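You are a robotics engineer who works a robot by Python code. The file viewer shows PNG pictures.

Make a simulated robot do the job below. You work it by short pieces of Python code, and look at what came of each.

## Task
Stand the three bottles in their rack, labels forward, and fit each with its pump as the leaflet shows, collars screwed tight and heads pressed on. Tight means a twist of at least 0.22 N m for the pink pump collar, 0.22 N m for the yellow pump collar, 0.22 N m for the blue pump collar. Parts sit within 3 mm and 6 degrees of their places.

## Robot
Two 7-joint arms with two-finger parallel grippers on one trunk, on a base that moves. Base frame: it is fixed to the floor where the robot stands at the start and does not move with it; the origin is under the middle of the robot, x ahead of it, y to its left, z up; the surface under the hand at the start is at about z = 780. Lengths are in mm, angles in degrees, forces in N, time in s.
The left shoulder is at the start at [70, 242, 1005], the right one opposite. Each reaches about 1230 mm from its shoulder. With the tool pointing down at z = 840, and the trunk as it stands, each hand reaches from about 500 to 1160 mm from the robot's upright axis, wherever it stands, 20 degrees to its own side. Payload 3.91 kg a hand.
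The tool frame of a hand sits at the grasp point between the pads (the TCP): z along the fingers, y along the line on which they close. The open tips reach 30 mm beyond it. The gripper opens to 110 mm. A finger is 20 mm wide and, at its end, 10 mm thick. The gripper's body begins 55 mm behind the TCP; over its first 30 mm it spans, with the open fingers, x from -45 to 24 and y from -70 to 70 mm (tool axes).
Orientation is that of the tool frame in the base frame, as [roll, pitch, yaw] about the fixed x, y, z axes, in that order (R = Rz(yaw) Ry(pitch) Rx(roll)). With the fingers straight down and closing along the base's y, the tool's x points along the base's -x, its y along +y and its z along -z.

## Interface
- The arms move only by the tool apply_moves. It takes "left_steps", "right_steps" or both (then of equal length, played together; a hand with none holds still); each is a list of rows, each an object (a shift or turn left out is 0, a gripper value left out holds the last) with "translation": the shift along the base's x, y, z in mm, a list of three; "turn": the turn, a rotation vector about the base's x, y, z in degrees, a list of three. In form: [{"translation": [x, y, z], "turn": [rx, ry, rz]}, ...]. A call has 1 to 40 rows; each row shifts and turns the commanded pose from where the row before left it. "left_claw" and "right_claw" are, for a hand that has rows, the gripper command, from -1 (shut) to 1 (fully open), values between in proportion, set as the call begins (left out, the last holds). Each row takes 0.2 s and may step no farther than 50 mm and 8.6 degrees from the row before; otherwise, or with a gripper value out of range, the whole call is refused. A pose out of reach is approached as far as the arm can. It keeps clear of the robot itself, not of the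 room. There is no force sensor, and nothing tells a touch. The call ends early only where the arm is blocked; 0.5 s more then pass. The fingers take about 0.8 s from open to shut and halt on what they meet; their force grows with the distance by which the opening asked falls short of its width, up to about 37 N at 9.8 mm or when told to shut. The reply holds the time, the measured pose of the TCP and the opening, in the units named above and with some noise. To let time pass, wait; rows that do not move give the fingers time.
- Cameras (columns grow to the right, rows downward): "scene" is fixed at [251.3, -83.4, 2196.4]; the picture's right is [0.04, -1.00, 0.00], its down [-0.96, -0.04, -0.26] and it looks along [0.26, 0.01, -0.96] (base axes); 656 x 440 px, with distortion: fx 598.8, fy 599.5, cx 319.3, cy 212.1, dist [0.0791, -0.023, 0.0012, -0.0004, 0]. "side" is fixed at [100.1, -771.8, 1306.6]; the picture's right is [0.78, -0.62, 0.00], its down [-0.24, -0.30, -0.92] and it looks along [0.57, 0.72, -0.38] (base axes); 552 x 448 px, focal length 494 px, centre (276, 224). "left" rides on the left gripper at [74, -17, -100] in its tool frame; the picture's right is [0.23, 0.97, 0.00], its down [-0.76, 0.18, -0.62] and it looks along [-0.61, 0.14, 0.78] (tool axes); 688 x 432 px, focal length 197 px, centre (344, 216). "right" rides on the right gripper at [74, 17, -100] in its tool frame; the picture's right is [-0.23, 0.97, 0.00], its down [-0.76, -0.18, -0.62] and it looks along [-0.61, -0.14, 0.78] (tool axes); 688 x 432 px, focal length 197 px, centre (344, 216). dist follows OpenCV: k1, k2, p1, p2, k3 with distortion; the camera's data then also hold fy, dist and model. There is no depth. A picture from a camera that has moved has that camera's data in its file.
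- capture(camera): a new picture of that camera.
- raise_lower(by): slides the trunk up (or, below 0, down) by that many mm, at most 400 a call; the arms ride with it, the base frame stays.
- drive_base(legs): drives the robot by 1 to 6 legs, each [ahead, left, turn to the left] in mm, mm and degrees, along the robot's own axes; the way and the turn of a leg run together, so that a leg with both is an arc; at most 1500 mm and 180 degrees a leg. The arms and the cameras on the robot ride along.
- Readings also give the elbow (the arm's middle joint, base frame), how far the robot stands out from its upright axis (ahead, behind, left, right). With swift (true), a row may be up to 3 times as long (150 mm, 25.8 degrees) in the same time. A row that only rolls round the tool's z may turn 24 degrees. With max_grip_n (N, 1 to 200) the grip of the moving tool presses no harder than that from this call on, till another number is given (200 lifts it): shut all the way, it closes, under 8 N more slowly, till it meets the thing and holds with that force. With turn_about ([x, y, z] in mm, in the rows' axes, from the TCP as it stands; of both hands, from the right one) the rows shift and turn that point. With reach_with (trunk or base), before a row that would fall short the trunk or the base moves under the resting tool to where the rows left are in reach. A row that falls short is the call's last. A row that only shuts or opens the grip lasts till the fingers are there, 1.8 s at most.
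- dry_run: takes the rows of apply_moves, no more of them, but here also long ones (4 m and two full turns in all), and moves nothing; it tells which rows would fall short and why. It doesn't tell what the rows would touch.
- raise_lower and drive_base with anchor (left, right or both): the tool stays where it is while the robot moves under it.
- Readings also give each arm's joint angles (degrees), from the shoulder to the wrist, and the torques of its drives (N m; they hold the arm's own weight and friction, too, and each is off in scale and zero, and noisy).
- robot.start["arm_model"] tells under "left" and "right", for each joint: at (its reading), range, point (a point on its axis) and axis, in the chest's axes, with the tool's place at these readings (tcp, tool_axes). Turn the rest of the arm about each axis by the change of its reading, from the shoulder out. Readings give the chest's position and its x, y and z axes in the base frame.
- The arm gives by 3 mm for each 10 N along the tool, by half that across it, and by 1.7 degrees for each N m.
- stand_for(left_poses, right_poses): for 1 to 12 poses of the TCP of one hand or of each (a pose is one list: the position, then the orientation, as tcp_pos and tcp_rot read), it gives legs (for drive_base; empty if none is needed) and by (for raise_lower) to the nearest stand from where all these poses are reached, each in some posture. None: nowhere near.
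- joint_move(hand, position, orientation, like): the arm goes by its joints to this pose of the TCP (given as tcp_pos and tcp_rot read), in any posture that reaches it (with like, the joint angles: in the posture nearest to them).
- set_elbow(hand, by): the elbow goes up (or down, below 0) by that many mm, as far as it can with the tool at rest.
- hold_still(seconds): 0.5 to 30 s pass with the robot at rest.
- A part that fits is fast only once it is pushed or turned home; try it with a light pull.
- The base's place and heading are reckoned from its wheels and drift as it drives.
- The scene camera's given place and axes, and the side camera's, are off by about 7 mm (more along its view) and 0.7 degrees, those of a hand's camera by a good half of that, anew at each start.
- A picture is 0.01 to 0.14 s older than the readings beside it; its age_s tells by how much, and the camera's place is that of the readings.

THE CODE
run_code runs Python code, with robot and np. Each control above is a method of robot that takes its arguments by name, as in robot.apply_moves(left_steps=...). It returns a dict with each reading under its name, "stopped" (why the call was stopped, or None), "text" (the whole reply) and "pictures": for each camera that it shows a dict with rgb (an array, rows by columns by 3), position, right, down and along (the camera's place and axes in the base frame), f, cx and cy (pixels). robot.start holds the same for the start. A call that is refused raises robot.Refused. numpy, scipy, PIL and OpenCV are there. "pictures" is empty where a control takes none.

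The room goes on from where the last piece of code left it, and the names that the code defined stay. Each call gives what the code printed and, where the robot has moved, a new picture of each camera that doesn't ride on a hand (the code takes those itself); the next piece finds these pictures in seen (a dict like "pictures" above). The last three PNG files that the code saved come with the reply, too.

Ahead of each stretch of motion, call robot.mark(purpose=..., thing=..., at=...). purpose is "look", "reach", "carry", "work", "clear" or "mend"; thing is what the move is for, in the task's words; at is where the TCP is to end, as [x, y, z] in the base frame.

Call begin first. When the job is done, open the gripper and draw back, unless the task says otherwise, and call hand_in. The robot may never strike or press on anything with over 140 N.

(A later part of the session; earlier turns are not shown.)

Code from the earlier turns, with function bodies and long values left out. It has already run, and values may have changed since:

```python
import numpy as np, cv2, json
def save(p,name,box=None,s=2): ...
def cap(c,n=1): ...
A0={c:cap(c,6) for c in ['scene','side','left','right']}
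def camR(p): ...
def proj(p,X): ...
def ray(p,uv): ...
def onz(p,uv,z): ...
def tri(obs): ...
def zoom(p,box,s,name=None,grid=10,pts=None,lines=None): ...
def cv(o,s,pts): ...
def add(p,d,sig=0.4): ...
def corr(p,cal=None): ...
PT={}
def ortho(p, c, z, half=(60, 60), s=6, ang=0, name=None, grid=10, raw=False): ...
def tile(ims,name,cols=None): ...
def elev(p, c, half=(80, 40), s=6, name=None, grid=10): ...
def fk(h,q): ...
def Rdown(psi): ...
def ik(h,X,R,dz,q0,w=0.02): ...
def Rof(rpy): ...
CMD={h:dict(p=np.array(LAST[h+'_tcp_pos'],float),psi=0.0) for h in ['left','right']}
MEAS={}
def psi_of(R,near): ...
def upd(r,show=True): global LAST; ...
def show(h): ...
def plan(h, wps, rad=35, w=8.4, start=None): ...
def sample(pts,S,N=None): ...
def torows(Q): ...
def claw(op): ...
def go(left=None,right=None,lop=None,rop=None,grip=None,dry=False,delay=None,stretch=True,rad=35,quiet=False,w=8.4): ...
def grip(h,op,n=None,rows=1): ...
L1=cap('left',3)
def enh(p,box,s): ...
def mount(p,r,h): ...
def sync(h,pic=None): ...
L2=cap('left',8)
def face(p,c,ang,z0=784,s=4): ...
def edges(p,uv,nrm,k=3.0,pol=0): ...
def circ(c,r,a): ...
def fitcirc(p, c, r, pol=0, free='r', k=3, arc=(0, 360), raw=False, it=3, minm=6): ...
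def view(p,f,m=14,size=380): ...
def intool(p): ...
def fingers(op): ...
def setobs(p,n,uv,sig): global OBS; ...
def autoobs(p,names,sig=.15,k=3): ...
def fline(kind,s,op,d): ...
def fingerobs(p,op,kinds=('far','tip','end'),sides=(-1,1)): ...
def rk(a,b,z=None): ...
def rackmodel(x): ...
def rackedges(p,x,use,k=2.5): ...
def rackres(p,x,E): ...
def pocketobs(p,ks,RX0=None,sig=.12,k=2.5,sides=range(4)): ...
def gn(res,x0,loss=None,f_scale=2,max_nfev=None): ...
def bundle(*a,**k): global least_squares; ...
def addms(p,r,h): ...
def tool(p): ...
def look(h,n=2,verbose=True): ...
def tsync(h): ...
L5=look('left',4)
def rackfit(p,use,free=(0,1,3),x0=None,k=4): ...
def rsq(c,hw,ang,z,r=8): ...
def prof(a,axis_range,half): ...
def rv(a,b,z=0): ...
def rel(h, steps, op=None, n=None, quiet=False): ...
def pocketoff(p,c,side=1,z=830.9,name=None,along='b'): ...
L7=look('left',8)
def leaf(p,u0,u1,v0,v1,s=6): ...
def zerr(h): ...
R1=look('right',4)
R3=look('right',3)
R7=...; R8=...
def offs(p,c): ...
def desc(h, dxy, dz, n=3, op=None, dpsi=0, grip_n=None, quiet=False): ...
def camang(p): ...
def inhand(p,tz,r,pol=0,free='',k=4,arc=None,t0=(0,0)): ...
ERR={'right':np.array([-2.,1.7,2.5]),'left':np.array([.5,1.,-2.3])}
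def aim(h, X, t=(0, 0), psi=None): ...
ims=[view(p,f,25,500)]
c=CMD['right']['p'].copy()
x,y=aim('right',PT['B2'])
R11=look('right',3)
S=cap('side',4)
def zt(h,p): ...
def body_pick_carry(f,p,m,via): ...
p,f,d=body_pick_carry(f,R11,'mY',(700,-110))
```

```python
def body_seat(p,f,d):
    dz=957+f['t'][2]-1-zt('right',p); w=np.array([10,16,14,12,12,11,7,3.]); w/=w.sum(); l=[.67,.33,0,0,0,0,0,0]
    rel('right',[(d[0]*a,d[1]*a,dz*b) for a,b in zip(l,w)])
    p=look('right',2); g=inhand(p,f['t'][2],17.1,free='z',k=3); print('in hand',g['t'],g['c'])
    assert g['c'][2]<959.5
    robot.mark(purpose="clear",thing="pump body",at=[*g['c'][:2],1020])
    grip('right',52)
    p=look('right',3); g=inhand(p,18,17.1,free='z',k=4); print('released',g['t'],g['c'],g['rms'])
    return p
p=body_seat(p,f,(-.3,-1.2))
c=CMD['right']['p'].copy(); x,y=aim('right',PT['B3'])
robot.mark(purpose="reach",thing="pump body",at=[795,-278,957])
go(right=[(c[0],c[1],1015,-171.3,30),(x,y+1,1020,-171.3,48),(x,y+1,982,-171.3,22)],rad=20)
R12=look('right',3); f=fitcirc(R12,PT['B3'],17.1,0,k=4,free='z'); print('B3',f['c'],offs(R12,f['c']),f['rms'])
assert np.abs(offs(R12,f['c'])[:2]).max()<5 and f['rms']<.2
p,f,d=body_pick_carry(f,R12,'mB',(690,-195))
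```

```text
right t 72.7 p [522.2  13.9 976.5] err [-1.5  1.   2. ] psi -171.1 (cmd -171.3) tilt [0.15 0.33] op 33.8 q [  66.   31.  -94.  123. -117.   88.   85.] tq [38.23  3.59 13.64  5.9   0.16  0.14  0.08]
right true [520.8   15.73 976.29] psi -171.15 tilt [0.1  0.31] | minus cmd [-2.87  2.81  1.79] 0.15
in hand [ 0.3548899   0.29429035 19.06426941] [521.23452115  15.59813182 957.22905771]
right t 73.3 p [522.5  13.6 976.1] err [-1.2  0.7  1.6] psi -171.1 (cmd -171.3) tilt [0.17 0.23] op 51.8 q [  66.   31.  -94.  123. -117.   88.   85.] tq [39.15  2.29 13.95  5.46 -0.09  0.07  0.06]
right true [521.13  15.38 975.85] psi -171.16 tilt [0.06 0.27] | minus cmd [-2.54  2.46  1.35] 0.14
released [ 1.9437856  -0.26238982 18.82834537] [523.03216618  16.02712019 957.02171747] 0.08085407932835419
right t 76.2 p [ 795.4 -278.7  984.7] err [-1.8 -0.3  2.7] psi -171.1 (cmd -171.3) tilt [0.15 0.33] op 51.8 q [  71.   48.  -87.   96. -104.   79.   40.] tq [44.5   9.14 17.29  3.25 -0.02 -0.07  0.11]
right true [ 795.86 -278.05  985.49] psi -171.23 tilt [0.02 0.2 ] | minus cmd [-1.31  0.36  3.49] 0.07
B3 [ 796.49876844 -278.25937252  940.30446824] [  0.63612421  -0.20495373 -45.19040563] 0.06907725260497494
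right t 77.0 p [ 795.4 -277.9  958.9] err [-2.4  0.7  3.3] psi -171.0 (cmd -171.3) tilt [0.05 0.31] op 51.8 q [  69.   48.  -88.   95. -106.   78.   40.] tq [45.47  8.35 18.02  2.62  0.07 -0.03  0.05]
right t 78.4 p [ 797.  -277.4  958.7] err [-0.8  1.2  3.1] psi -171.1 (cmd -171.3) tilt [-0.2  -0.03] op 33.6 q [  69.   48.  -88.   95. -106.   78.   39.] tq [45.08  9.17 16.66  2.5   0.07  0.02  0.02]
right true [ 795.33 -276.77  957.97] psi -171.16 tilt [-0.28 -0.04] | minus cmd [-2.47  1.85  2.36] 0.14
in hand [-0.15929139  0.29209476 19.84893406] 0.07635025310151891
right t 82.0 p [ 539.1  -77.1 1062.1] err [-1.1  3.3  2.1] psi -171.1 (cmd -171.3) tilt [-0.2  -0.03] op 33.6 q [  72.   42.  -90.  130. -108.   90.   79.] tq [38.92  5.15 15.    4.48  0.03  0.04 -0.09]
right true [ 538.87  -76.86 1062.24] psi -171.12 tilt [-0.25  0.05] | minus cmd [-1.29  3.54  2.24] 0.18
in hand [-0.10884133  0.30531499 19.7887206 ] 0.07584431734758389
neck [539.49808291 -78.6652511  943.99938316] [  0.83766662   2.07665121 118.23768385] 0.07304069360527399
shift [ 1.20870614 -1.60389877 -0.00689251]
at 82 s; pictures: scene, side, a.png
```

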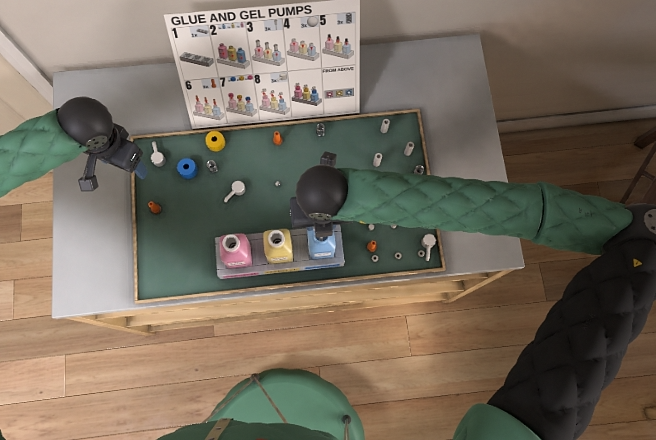

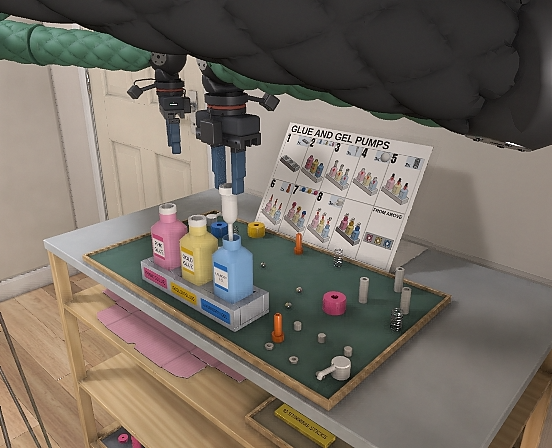

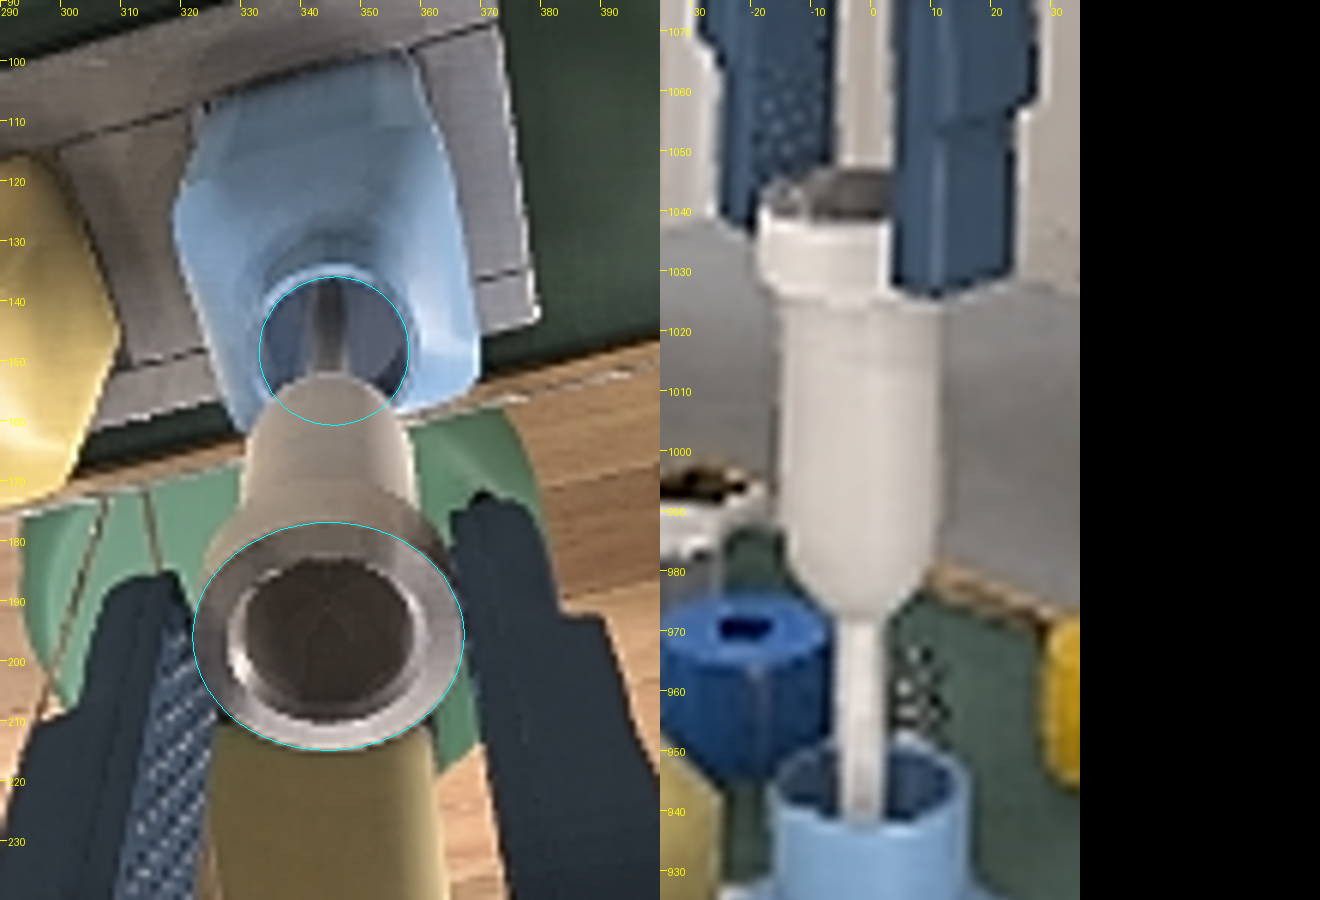

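```python
p=body_seat(p,f,(.9,-1.3))
c=CMD['right']['p'].copy(); x,y=aim('right',PT['b3'])
robot.mark(purpose="reach",thing="ball",at=[629,-131,821])
go(right=[(c[0],c[1],1003,-171.3,28),(x+22,y-13,1000,-205,40,22),(x+8,y-5,930,-210,40,10),(x,y,885,-210,30,5),(x,y,850,-210,20)],rad=14,rop=52)
R13=look('right',4); save(R13,'a.png',None,2)
S=cap('side',4); zoom(S,(140,170,330,350),7,'b.png')
```

```text
right t 83.9 p [541.3 -80.7 977.7] err [0.2 1.  4.1] psi -171.1 (cmd -171.3) tilt [-0.23  0.17] op 33.6 q [  67.   42.  -94.  126. -116.   84.   77.] tq [37.3   6.81 13.71  4.73 -0.04  0.17  0.02]
right true [539.85 -79.46 976.88] psi -171.03 tilt [-0.21  0.06] | minus cmd [-1.22  2.24  3.26] 0.27
in hand [-0.12294808  0.32561621 19.68060192] [539.70534803 -79.78390063 957.20012257]
right t 84.5 p [540.5 -79.9 974.8] err [-0.6  1.8  1.2] psi -171.1 (cmd -171.3) tilt [-0.33  0.15] op 52.1 q [  67.   42.  -94.  126. -116.   84.   77.] tq [37.98  5.68 14.43  6.02 -0.13  0.2   0.  ]
right true [540.09 -79.67 974.92] psi -171.01 tilt [-0.3   0.24] | minus cmd [-0.98  2.03  1.3 ] 0.29
released [-0.45253853 -0.06115043 18.02273042] [539.54005742 -79.60204021 956.89806347] 0.06263555861317924
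right t 87.1 p [ 628.9 -129.2  853.7] err [-2.2  3.5  3.7] psi -210.1 (cmd -210.0) tilt [0.05 0.09] op 52.1 q [  59.   42.  -92.  109. -121.   76.  101.] tq [38.46  8.85 14.9   6.71 -0.12 -0.04 -0.03]
right true [ 627.71 -128.55  853.94] psi -210.10 tilt [0.03 0.07] | minus cmd [-3.41  4.13  3.94] -0.1
at 87 s; pictures: scene, side, a.png, b.png
```

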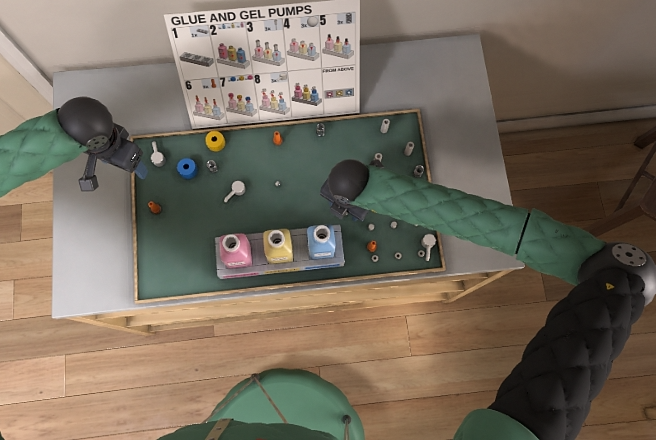

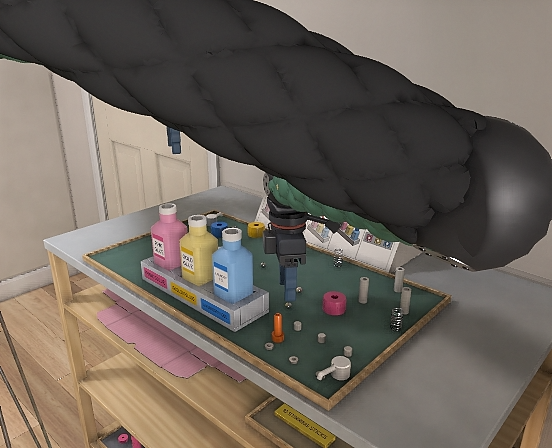

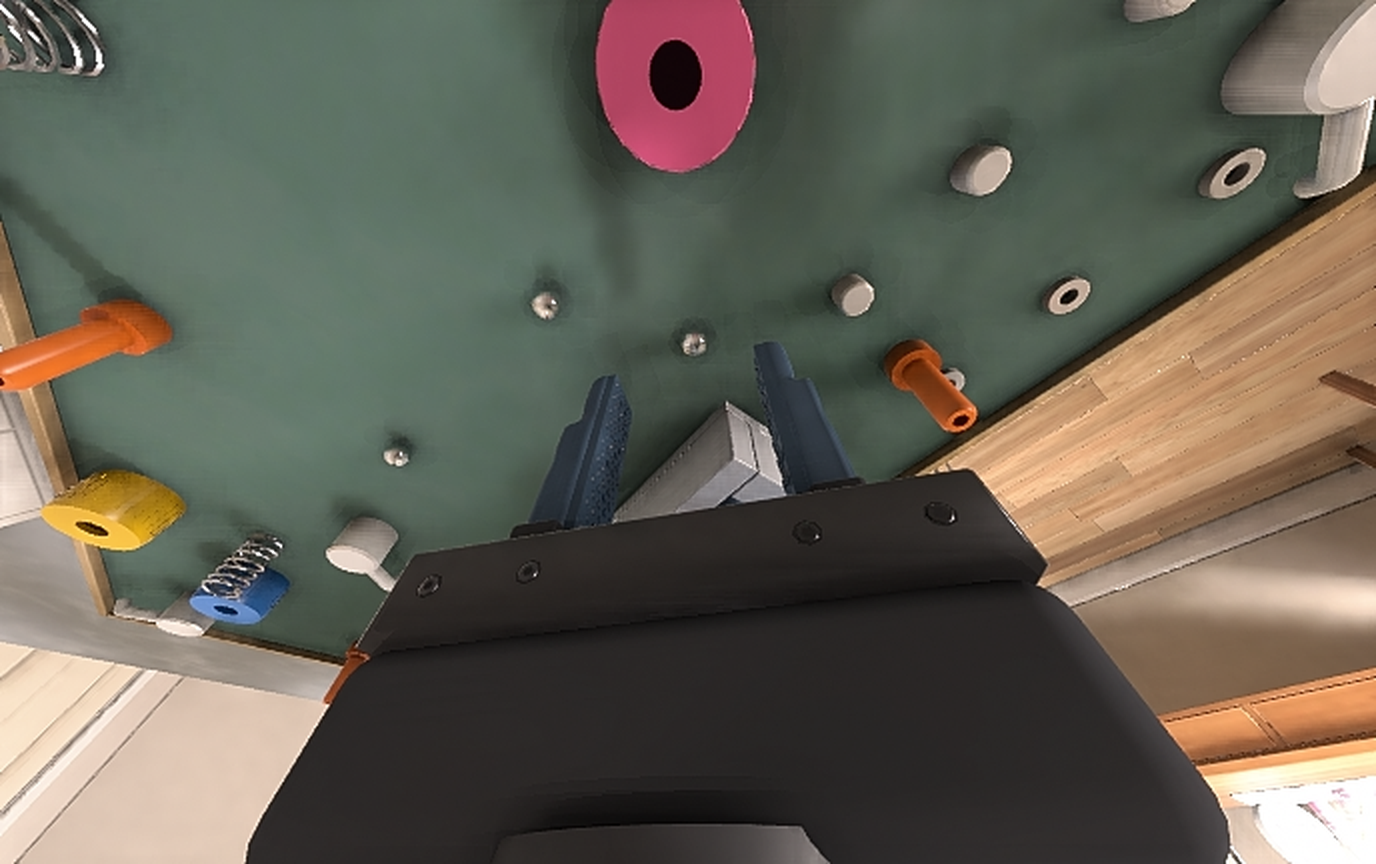

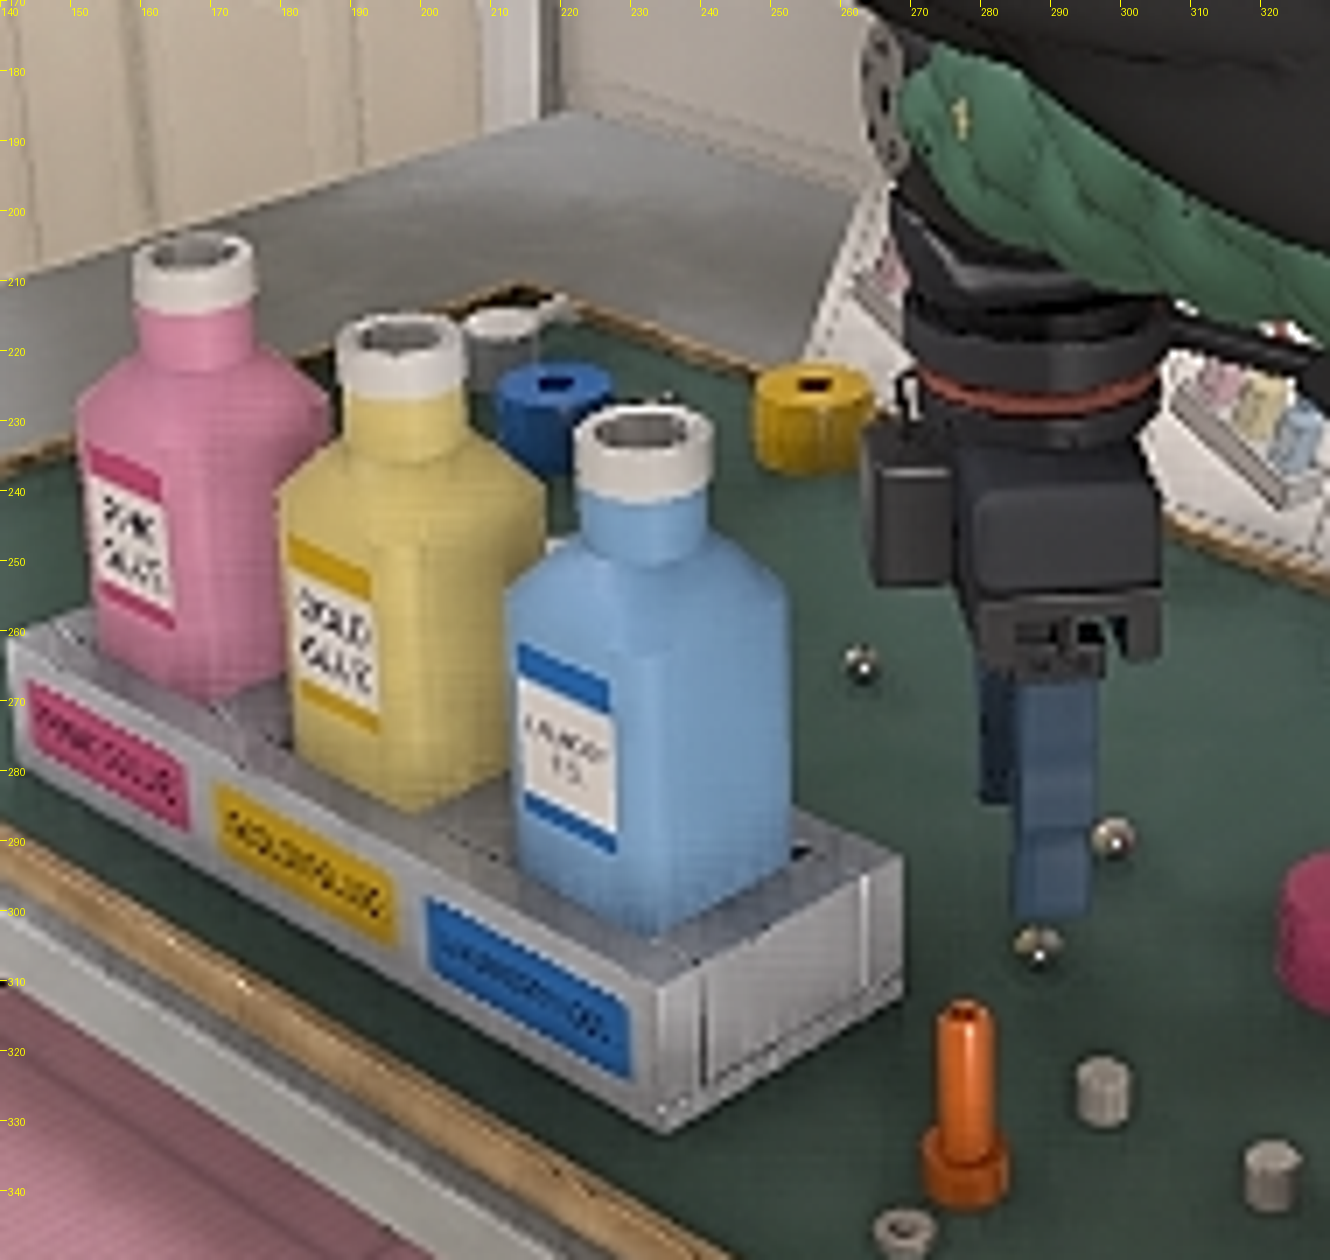

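```python
def sph(q,c,r,n=40):
    v=np.array(c)-q['position']; v/=np.linalg.norm(v); a=np.cross(v,[0,0,1.]); a/=np.linalg.norm(a); b=np.cross(v,a); t=np.linspace(0,2*np.pi,n)
    return proj(q,np.array(c)+r*(np.cos(t)[:,None]*a+np.sin(t)[:,None]*b))
autoobs(R13,['cP','pR','cY','cB'])
bundle(False,pn=(.7,.1))
def ballview(p,n,r=6,size=380,c=None):
    c=PT[n] if c is None else c; L=sph(corr(p),c,r); u=proj(corr(p),c)[0]; box=(int(u[0])-12,int(u[1])-12,int(u[0])+12,int(u[1])+12); print(n,box,u.round(2))
    return zoom(p,box,16,grid=5,lines=[L])
tile([ballview(R13,'b3'),ballview(R13,'b2'),ballview(R13,'b1'),ballview(R7,'b3'),ballview(L7,'b1'),ballview(L5,'b1'),ballview(R8,'b2'),ballview(R8,'b3')],'a.png',4)
print({n:PT[n].round(1) for n in ['b1','b2','b3','cP','pR','ring1','peg1']})
```

```text
right cP [-0.7 -0.6  0. ] 7.08 0.07 72
right pR [-1.7 -0.   0. ] 2.73 0.08 72
right cY [-0.6  0.1  0. ] 6.8 0.06 72
right cB [-0.6  0.1  0. ] 6.82 0.08 72
b3 (333, 159, 357, 183) [345.36 171.47]
b2 (258, 139, 282, 163) [270.63 151.19]
b1 (185, 215, 209, 239) [197.5  227.49]
b3 (386, 33, 410, 57) [398.14  45.27]
b1 (314, 72, 338, 96) [326.65  84.71]
b1 (450, 156, 474, 180) [462.56 168.16]
b2 (275, 170, 299, 194) [287.25 182.39]
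b3 (300, 196, 324, 220) [312.66 208.14]
{'b1': array([692.8,  35.1, 795.8]), 'b2': array([685.7, -98. , 795.8]), 'b3': array([ 629. , -131. ,  795.8]), 'cP': array([ 696.9, -187.8,  815.6]), 'pR': array([ 550.9, -198. ,  838.7]), 'ring1': array([ 525. , -207.1,  792.5]), 'peg1': array([ 598.5, -195. ,  800.9])}
at 87 s; pictures: a.png
```

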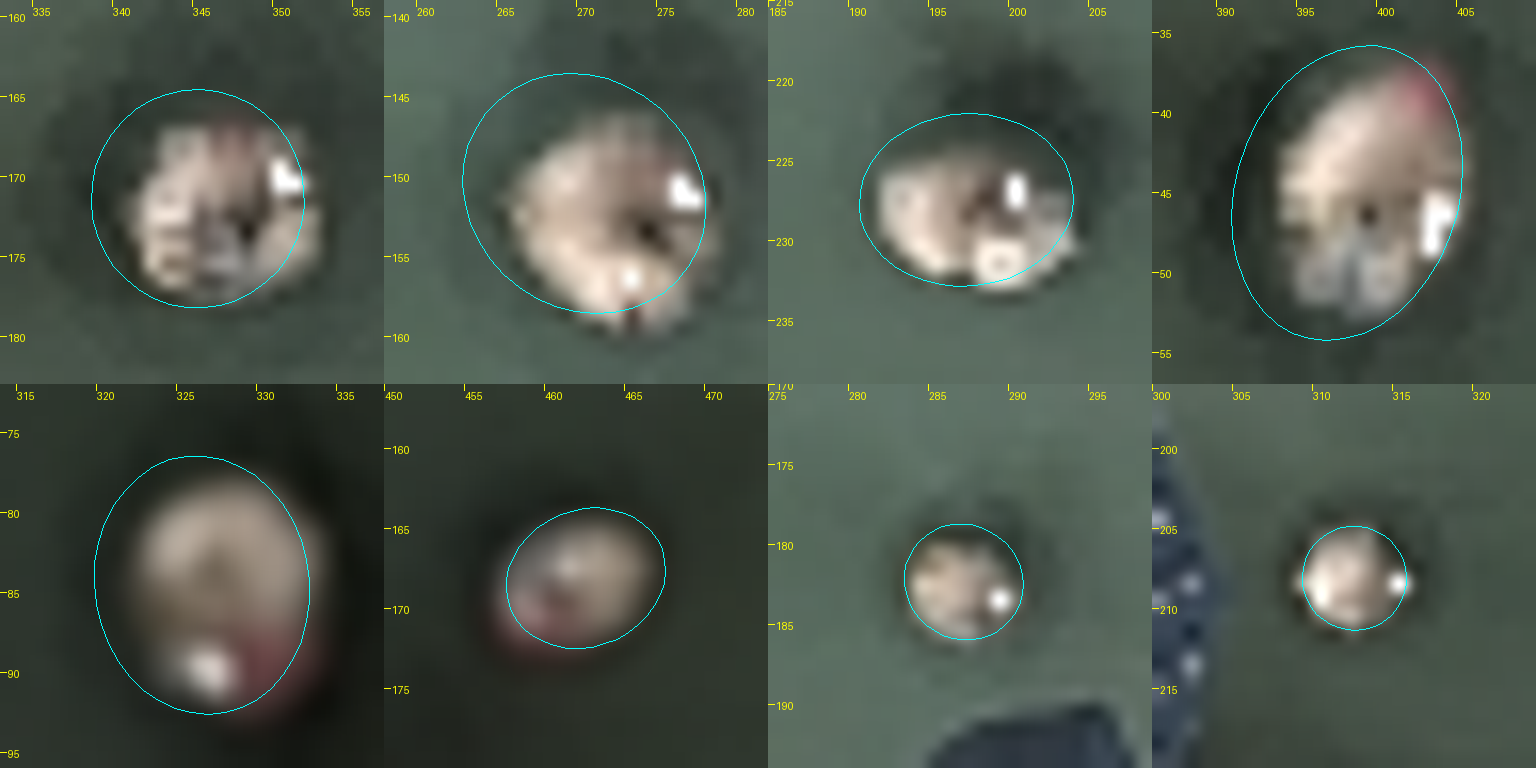

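```python
b=onz(corr(R13),(347,171.3),794.7)[0]; o=offs(R13,b); print(b,o)
desc('right',o[:2],820.3-zt('right',R13),4,op=32)
p=look('right',2)
grip('right',0,8)
R14=look('right',3)
q=corr(R14)
tile([zoom(x,(300,160,390,250),8,lines=[sph(corr(x),x['X']+x['R']@[0,0,25.5],6)]) for x in (p,R14)],'a.png')
```

```text
[ 627.69493768 -131.86098424  794.7       ] [ -0.01689205  -3.31416095 -59.24064637]
right t 88.4 p [ 629.6 -133.7  818.9] err [-1.5  2.3  2.4] psi -210.1 (cmd -210.0) tilt [ 0.12 -0.19] op 31.6 q [  57.   41.  -93.  106. -122.   74.  100.] tq [40.1   8.75 15.5   7.05  0.25  0.12 -0.03]
right true [ 627.84 -131.74  818.57] psi -210.03 tilt [ 0.07 -0.17] | minus cmd [-3.27  4.25  2.09] -0.03
right t 90.1 p [ 628.8 -133.4  818.9] err [-2.3  2.6  2.4] psi -209.9 (cmd -210.0) tilt [-0.19 -0.12] op 11.0 q [  57.   41.  -93.  106. -122.   74.  100.] tq [39.58  8.85 14.7   6.99 -0.19  0.23  0.15]
right true [ 628.21 -131.16  818.99] psi -210.04 tilt [-0.12 -0.13] | minus cmd [-2.9   4.83  2.52] -0.04
at 90 s; pictures: scene, side, a.png
```

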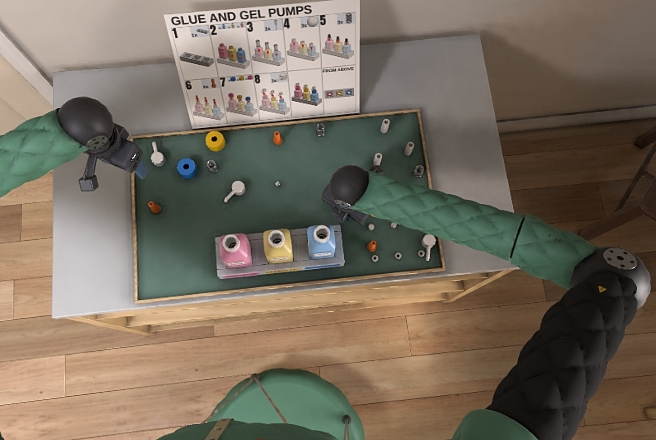

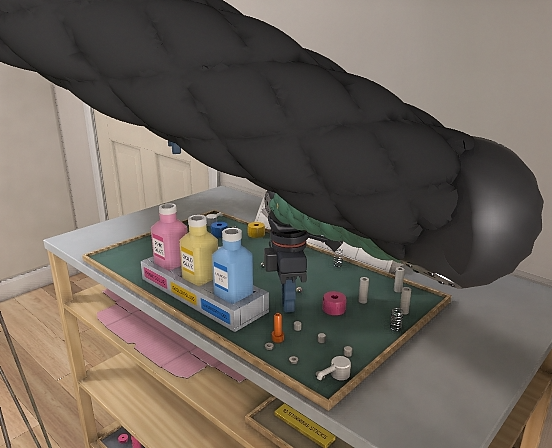

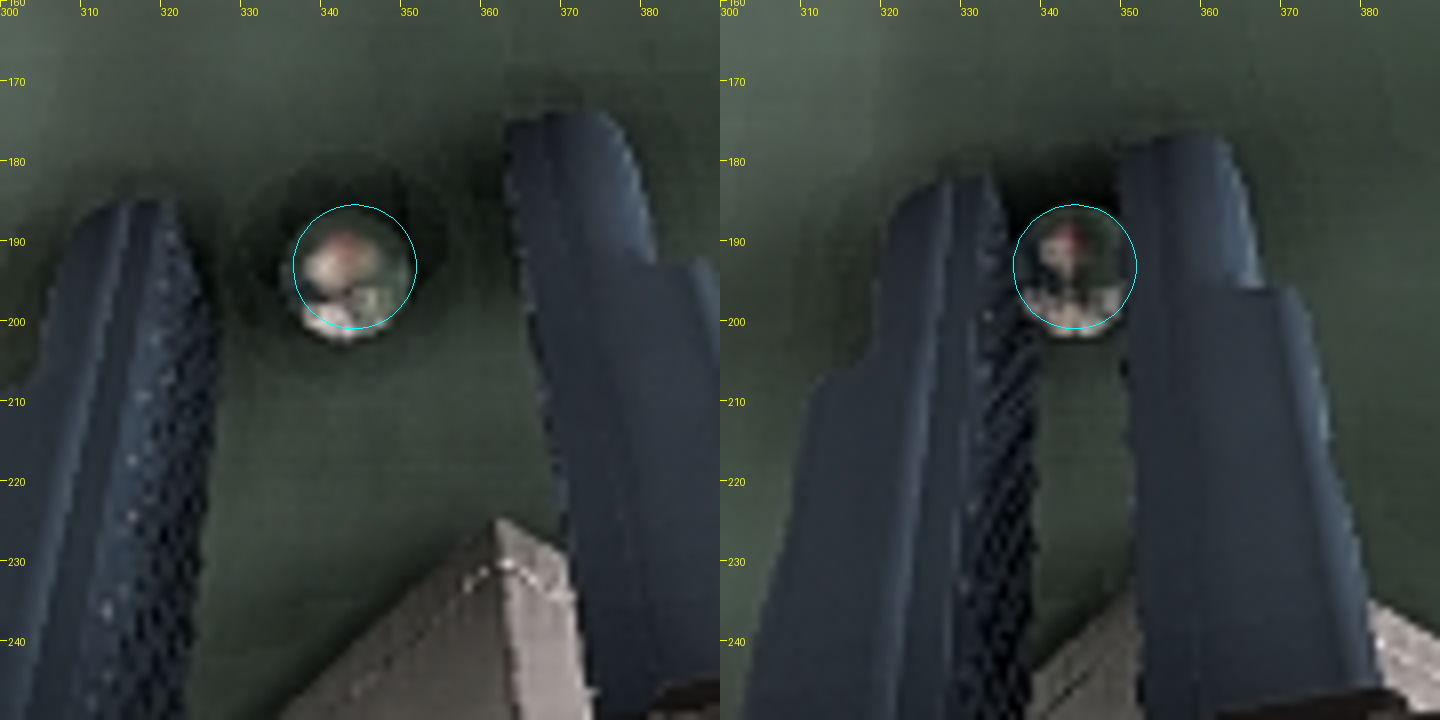

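```python
PT['fP']=np.array([507.8,109.2,957.]); PT['fY']=np.array([523.2,15.8,957.]); PT['fB']=np.array([539.4,-79.4,957.])
ERR['right']=np.array([-1.8,2.3,2.3])
def flange(p,n,arc=None,free='',k=4):
    a=camang(p); f=fitcirc(p,PT[n],17.1,0,free=free,k=k,arc=(0,360) if arc is None else (a+arc[0],a+arc[1])); f['t']=(f['c']-p['X'])@p['R']; return f
c=CMD['right']['p'].copy(); x,y=aim('right',PT['fB'])
robot.mark(purpose="carry",thing="ball",at=[539,-79,990])
go(right=[(c[0],c[1],900,-210,35,5),(c[0],c[1],1012,-210,45,30),(x,y,1012,-210,35,14),(x,y,989,-210,12)])
p=look('right',3); f=flange(p,'fB'); print(f['c'],f['t'],f['rms'])
zoom(p,(300,150,390,250),8,'a.png',lines=[f['line'],sph(corr(p),p['X']+p['R']@[0,0,24.3],6)])
```

```text
right t 92.7 p [539.6 -78.3 989.1] err [-1.6  3.4  0.1] psi -210.0 (cmd -210.0) tilt [-0.19 -0.12] op 11.0 q [  64.   42.  -89.  127. -116.   88.  115.] tq [36.62  5.22 15.19  6.56  0.03  0.09 -0.01]
right true [538.44 -76.94 988.79] psi -210.09 tilt [-0.12 -0.15] | minus cmd [-2.76  4.76 -0.21] -0.09
[539.61807266 -80.18556846 957.        ] [ 2.66295581  2.11844692 31.79209266] 0.2358202368805441
at 93 s; pictures: scene, side, a.png
```

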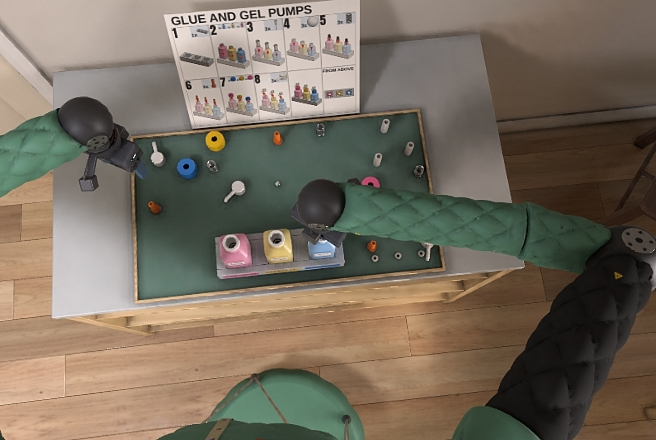

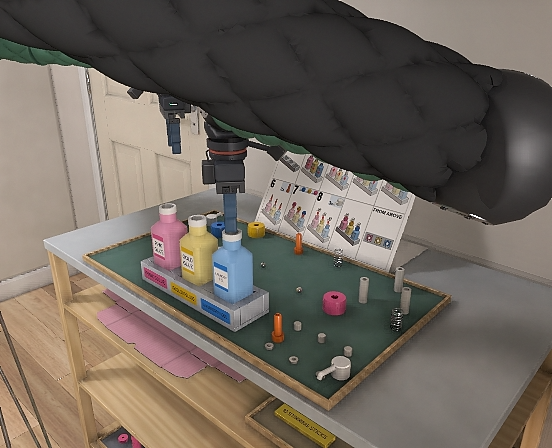

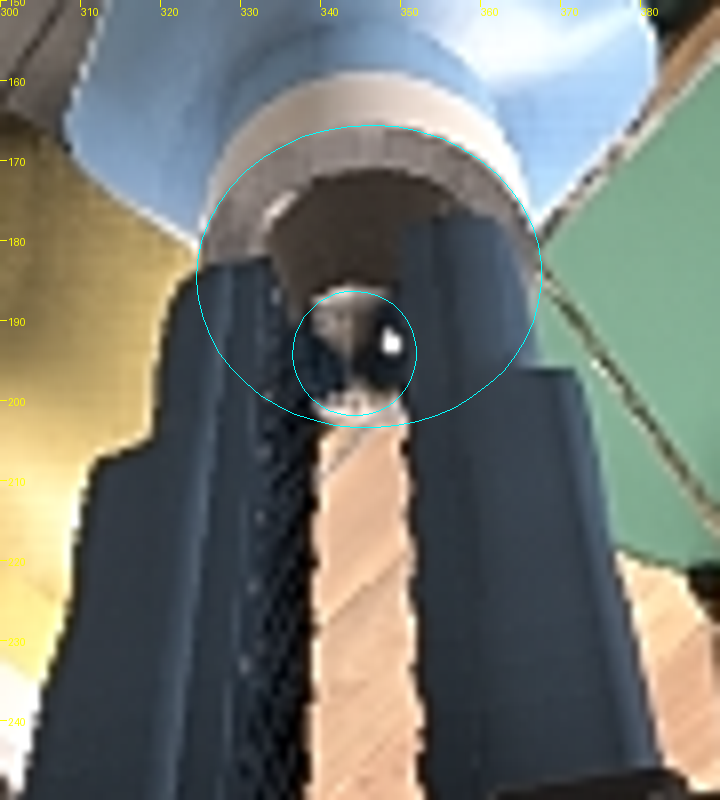

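```python
d=p['R']@np.r_[f['t'][:2],0]; rel('right',[(d[0],d[1],0)])
grip('right',32)
p=look('right',3); ims=[zoom(p,(300,150,390,250),7)]
c=CMD['right']['p'].copy(); ERR['right']=np.array([-2.2,3.3,2.3]); x,y=aim('right',PT['b2']+[-.8,-.5,0])
robot.mark(purpose="reach",thing="ball",at=[685,-98,820])
go(right=[(c[0],c[1],1008,-210,25,8),(x-10,y,1000,-210,45,35),(x,y,885,-210,40,5),(x,y,848,-210,20)])
R15=look('right',4); ims.append(zoom(R15,(300,140,390,240),7,lines=[sph(corr(R15),PT['b2']-[0,0,1],6.2)]))
Sc=cap('scene',4); ims.append(zoom(Sc,(215,215,350,285),5))
tile(ims,'a.png')
```

```text
right t 93.3 p [541.2 -81.6 990.8] err [-1.2  3.3  1.8] psi -209.9 (cmd -210.0) tilt [-0.14 -0.04] op 11.0 q [  64.   42.  -89.  126. -116.   88.  115.] tq [37.6   6.08 14.44  5.76  0.    0.17  0.01]
right t 93.9 p [541.4 -81.7 990.5] err [-1.   3.2  1.5] psi -209.9 (cmd -210.0) tilt [-0.19 -0.12] op 31.6 q [  64.   42.  -89.  126. -116.   88.  115.] tq [37.34  6.21 14.5   5.94  0.04  0.2   0.12]
right true [539.81 -79.04 988.76] psi -210.08 tilt [-0.19 -0.14] | minus cmd [-2.63  5.83 -0.24] -0.08
right t 96.4 p [686.3 -99.2 850.3] err [-0.8  2.6  2.3] psi -209.9 (cmd -210.0) tilt [-0.19 -0.12] op 31.6 q [  60.   36.  -91.  101. -118.   77.   98.] tq [42.79  6.64 15.88  6.34 -0.05  0.04  0.02]
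right true [685.02 -97.59 850.49] psi -210.09 tilt [-0.25 -0.07] | minus cmd [-2.1   4.18  2.49] -0.09
at 96 s; pictures: scene, side
```

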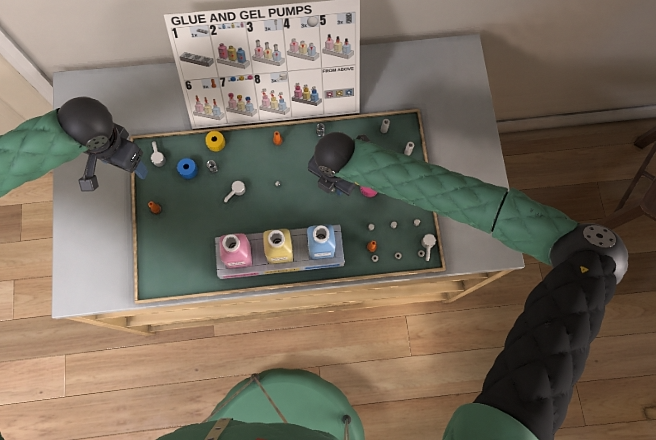

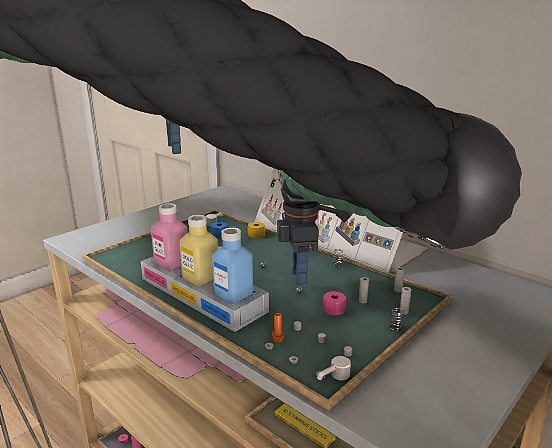

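```python
tile(ims,'b.png')
import os; print(os.listdir('.'),[i.size for i in ims])
```

```text
['now.json', '.link', '.new', 'a.png', '.mark', 'c.png', '.shown', 'printed.txt', 'pics', 'b.png'] [(630, 700), (630, 700), (675, 350)]
at 96 s; pictures: none, as the robot has not moved
```

```python
tile(ims,'c.png',2)
```

```text
at 96 s; pictures: c.png
```

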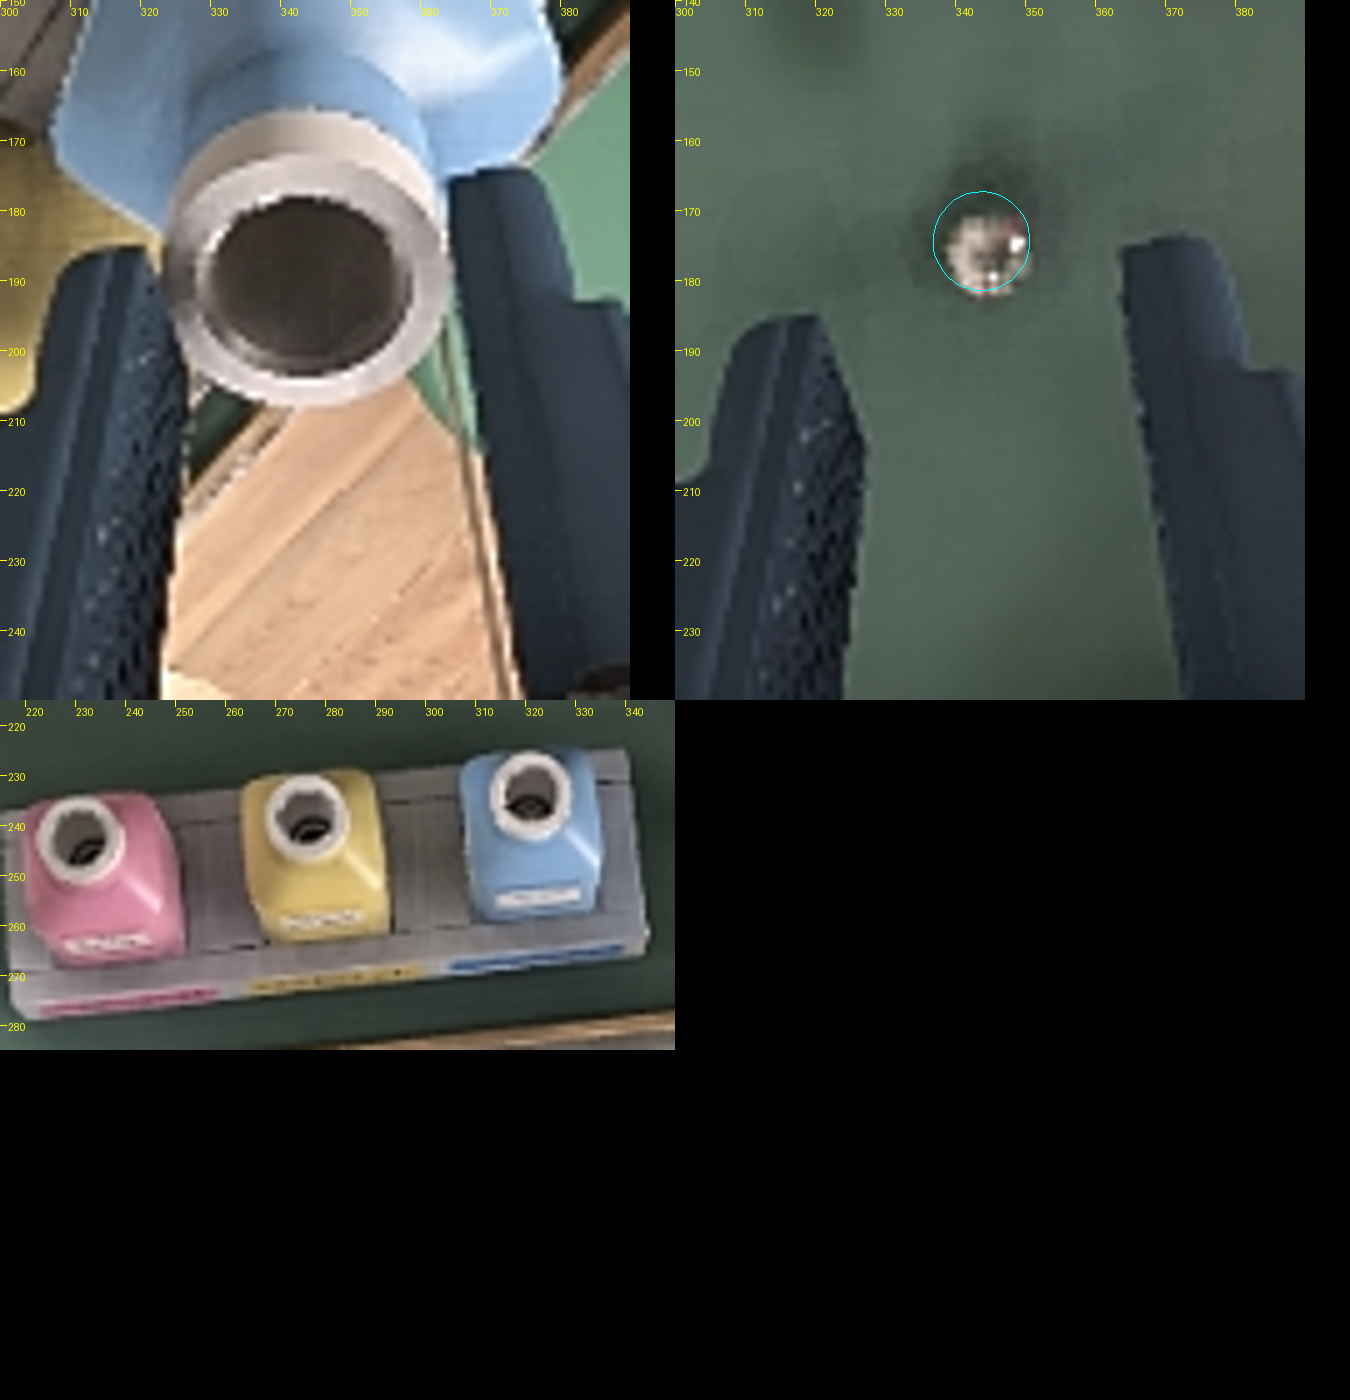

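```python
b=onz(corr(R15),(344.5,175.5),794.7)[0]; o=offs(R15,b); print(b,o)
desc('right',o[:2],820.6-zt('right',R15),4)
grip('right',0,8)
p=look('right',2); ims=[zoom(p,(300,150,390,250),7,lines=[sph(corr(p),p['X']+p['R']@[0,0,25.5],6.2)])]
assert 9.5<MEAS['right']['op']<13.5
c=CMD['right']['p'].copy(); x,y=aim('right',PT['fY'])
robot.mark(purpose="carry",thing="ball",at=[523,16,990])
go(right=[(c[0],c[1],890,-210,35,5),(c[0]-30,c[1]+20,1012,-210,45,35),(x,y,1014,-210,42,14),(x,y,989,-210,12)])
p=look('right',3); f=flange(p,'fY',(-60,60)); print(f['c'],f['t'],f['rms'])
ims.append(zoom(p,(300,150,390,250),7,lines=[f['line'],sph(corr(p),p['X']+p['R']@[0,0,25.5],6.2)])); tile(ims,'a.png')
```

```text
[684.52491566 -97.72981828 794.7       ] [ -0.4909614   -0.13574461 -55.78755862]
right t 97.6 p [ 684.8 -101.6  820. ] err [-1.8  0.3  1.8] psi -209.9 (cmd -210.0) tilt [-0.19 -0.12] op 31.6 q [  58.   36.  -91.   99. -120.   75.   97.] tq [42.72  7.78 16.11  5.59  0.02  0.    0.01]
right t 99.6 p [ 685.2 -101.7  820.2] err [-1.4  0.2  2. ] psi -210.0 (cmd -210.0) tilt [-0.05 -0.09] op 11.6 q [  59.   36.  -92.   99. -119.   74.   98.] tq [42.05  7.52 15.64  5.66  0.05 -0.01  0.06]
right true [686.25 -98.76 819.87] psi -210.12 tilt [-0.08 -0.12] | minus cmd [-0.37  3.15  1.66] -0.12
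right t 102.3 p [523.9  13.5 992.1] err [-1.5  1.   3.1] psi -210.0 (cmd -210.0) tilt [-0.05 -0.09] op 11.6 q [  64.   31.  -90.  124. -117.   91.  123.] tq [39.78  2.7  15.79  6.34 -0.01  0.06 -0.02]
right true [522.75  14.39 991.63] psi -210.09 tilt [-0.   -0.19] | minus cmd [-2.65  1.89  2.63] -0.09
[523.0805038   15.69870254 957.        ] [-0.42940807 -1.39314047 34.62790848] 0.07671149259554572
at 102 s; pictures: scene, side, a.png
```

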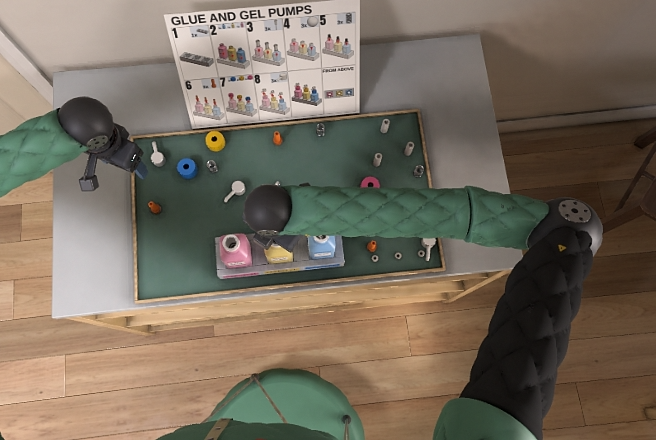

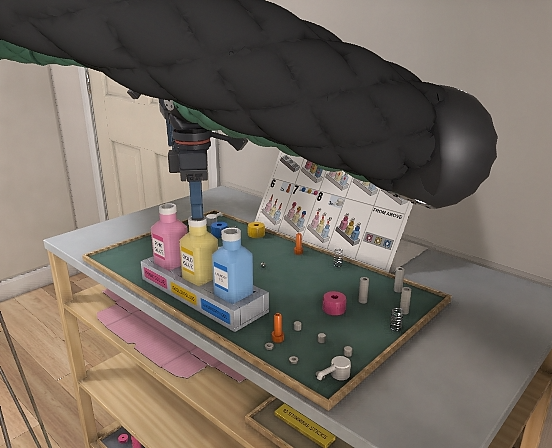

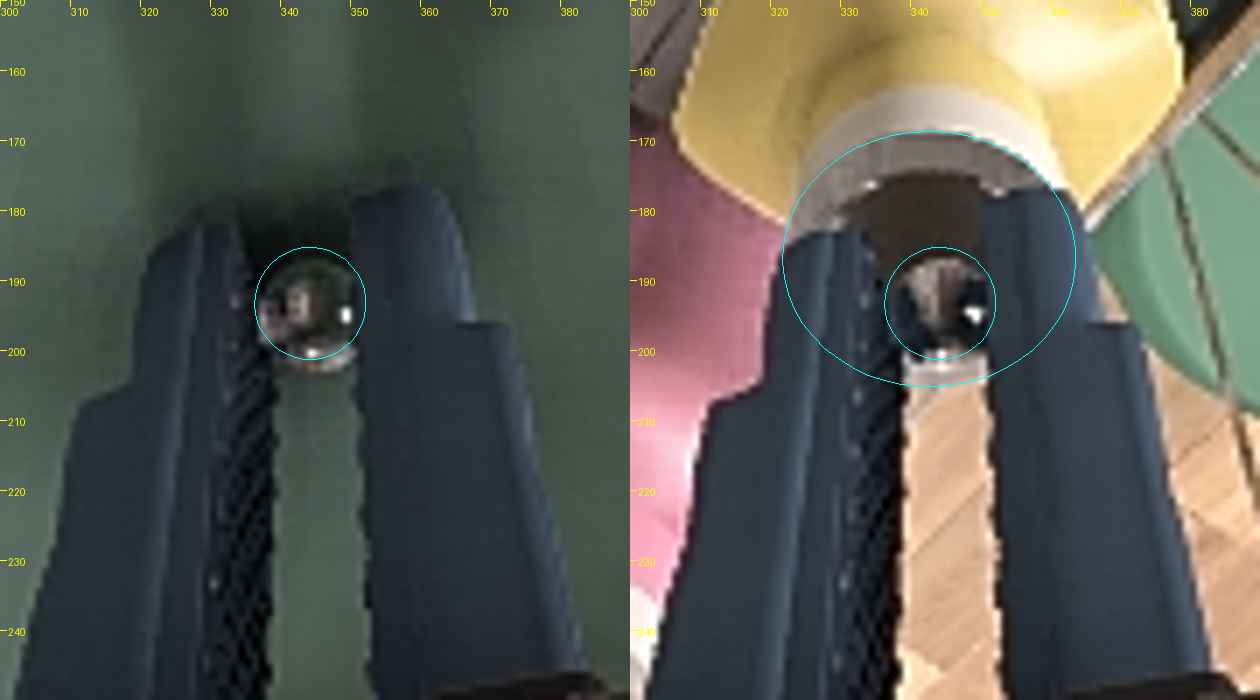

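```python
grip('right',36)
for n,obs in dict(S1=[(L2,(300+944/4.5,620/4.5)),(L1,(180+1074/5.5,60+725/5.5)),(A0['left'],(120+905/5,124/5)),(R8,(89,183))],
   S2=[(R8,(213.5,80)),(A0['left'],(120+112/5,328/5)),(R1,(903/2.2,256/2.2)),(R3,(436,134)),(L7,(475,178.5))],
   S3=[(A0['right'],(441,87.4)),(R1,(455/2.2,275/2.2)),(R3,(169,154)),(A0['scene'],(270+1200/8,90+630/8))]).items():
    X,e=tri([(corr(p),uv) for p,uv in obs]); PT[n]=X; print(n,X.round(1),e)
c=CMD['right']['p'].copy(); x,y=aim('left',PT['b1'])
robot.mark(purpose="reach",thing="ball",at=[693,35,820])
go(right=[(c[0],c[1],1012,-210,25,8),(PT['S3'][0],PT['S3'][1],1000,-190,45)],left=[(x,y+20,985,-25,40,40),(x,y,890,-25,35,5),(x,y,852,-25,20)],lop=32,delay={'left':3},stretch=False)
L11=look('left',4); R16=look('right',4); Sc=cap('scene',4)
tile([zoom(L11,(300,140,390,240),7,lines=[sph(corr(L11),PT['b1']-[0,0,1],6.2)]),zoom(Sc,(215,215,350,285),6)],'a.png')
save(R16,'b.png',None,2)
```

```text
right t 103.1 p [523.   13.1 990.9] err [-2.4  0.6  1.9] psi -210.0 (cmd -210.0) tilt [-0.1  -0.17] op 36.4 q [  64.   31.  -90.  124. -117.   91.  123.] tq [39.76  2.62 14.62  5.85  0.07  0.1   0.11]
S1 [722.  194.7 822.8] [[-1.9, -0.3], [0.6, 0.7], [0.1, 0.7], [-0.0, 0.5]]
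S2 [833.6 -59.6 824.6] [[-0.4, -0.1], [1.0, -0.2], [0.8, 0.3], [-0.9, 0.6], [-0.8, 1.5]]
S3 [ 739.4 -302.2  825.4] [[-0.1, 0.4], [0.1, 0.2], [0.1, 2.0], [-0.5, 1.0]]
left t 107.3 p [693.   35.6 851.6] err [ 0.7  1.5 -0.4] psi -25.0 (cmd -25.0) tilt [0.22 0.23] op 32.3 q [ 54.  30. -83.  98.  57. -83.  43.] tq [40.38  2.4  12.38  9.42 -0.13  0.37 -0.09]
right t 107.3 p [ 737.  -301.  1003.1] err [-2.4  1.2  3.1] psi -189.7 (cmd -190.0) tilt [-0.08  0.12] op 36.4 q [  70.   55.  -87.  106. -105.   80.   62.] tq [40.02  9.68 17.37  3.9  -0.15  0.26  0.02]
left true [693.44  36.07 849.73] psi -24.99 tilt [0.21 0.17] | minus cmd [ 1.17  1.93 -2.27] 0.01
right true [ 735.24 -299.15 1003.15] psi -189.65 tilt [-0.06  0.16] | minus cmd [-4.11  3.1   3.15] 0.35
at 107 s; pictures: scene, side, a.png, b.png
```

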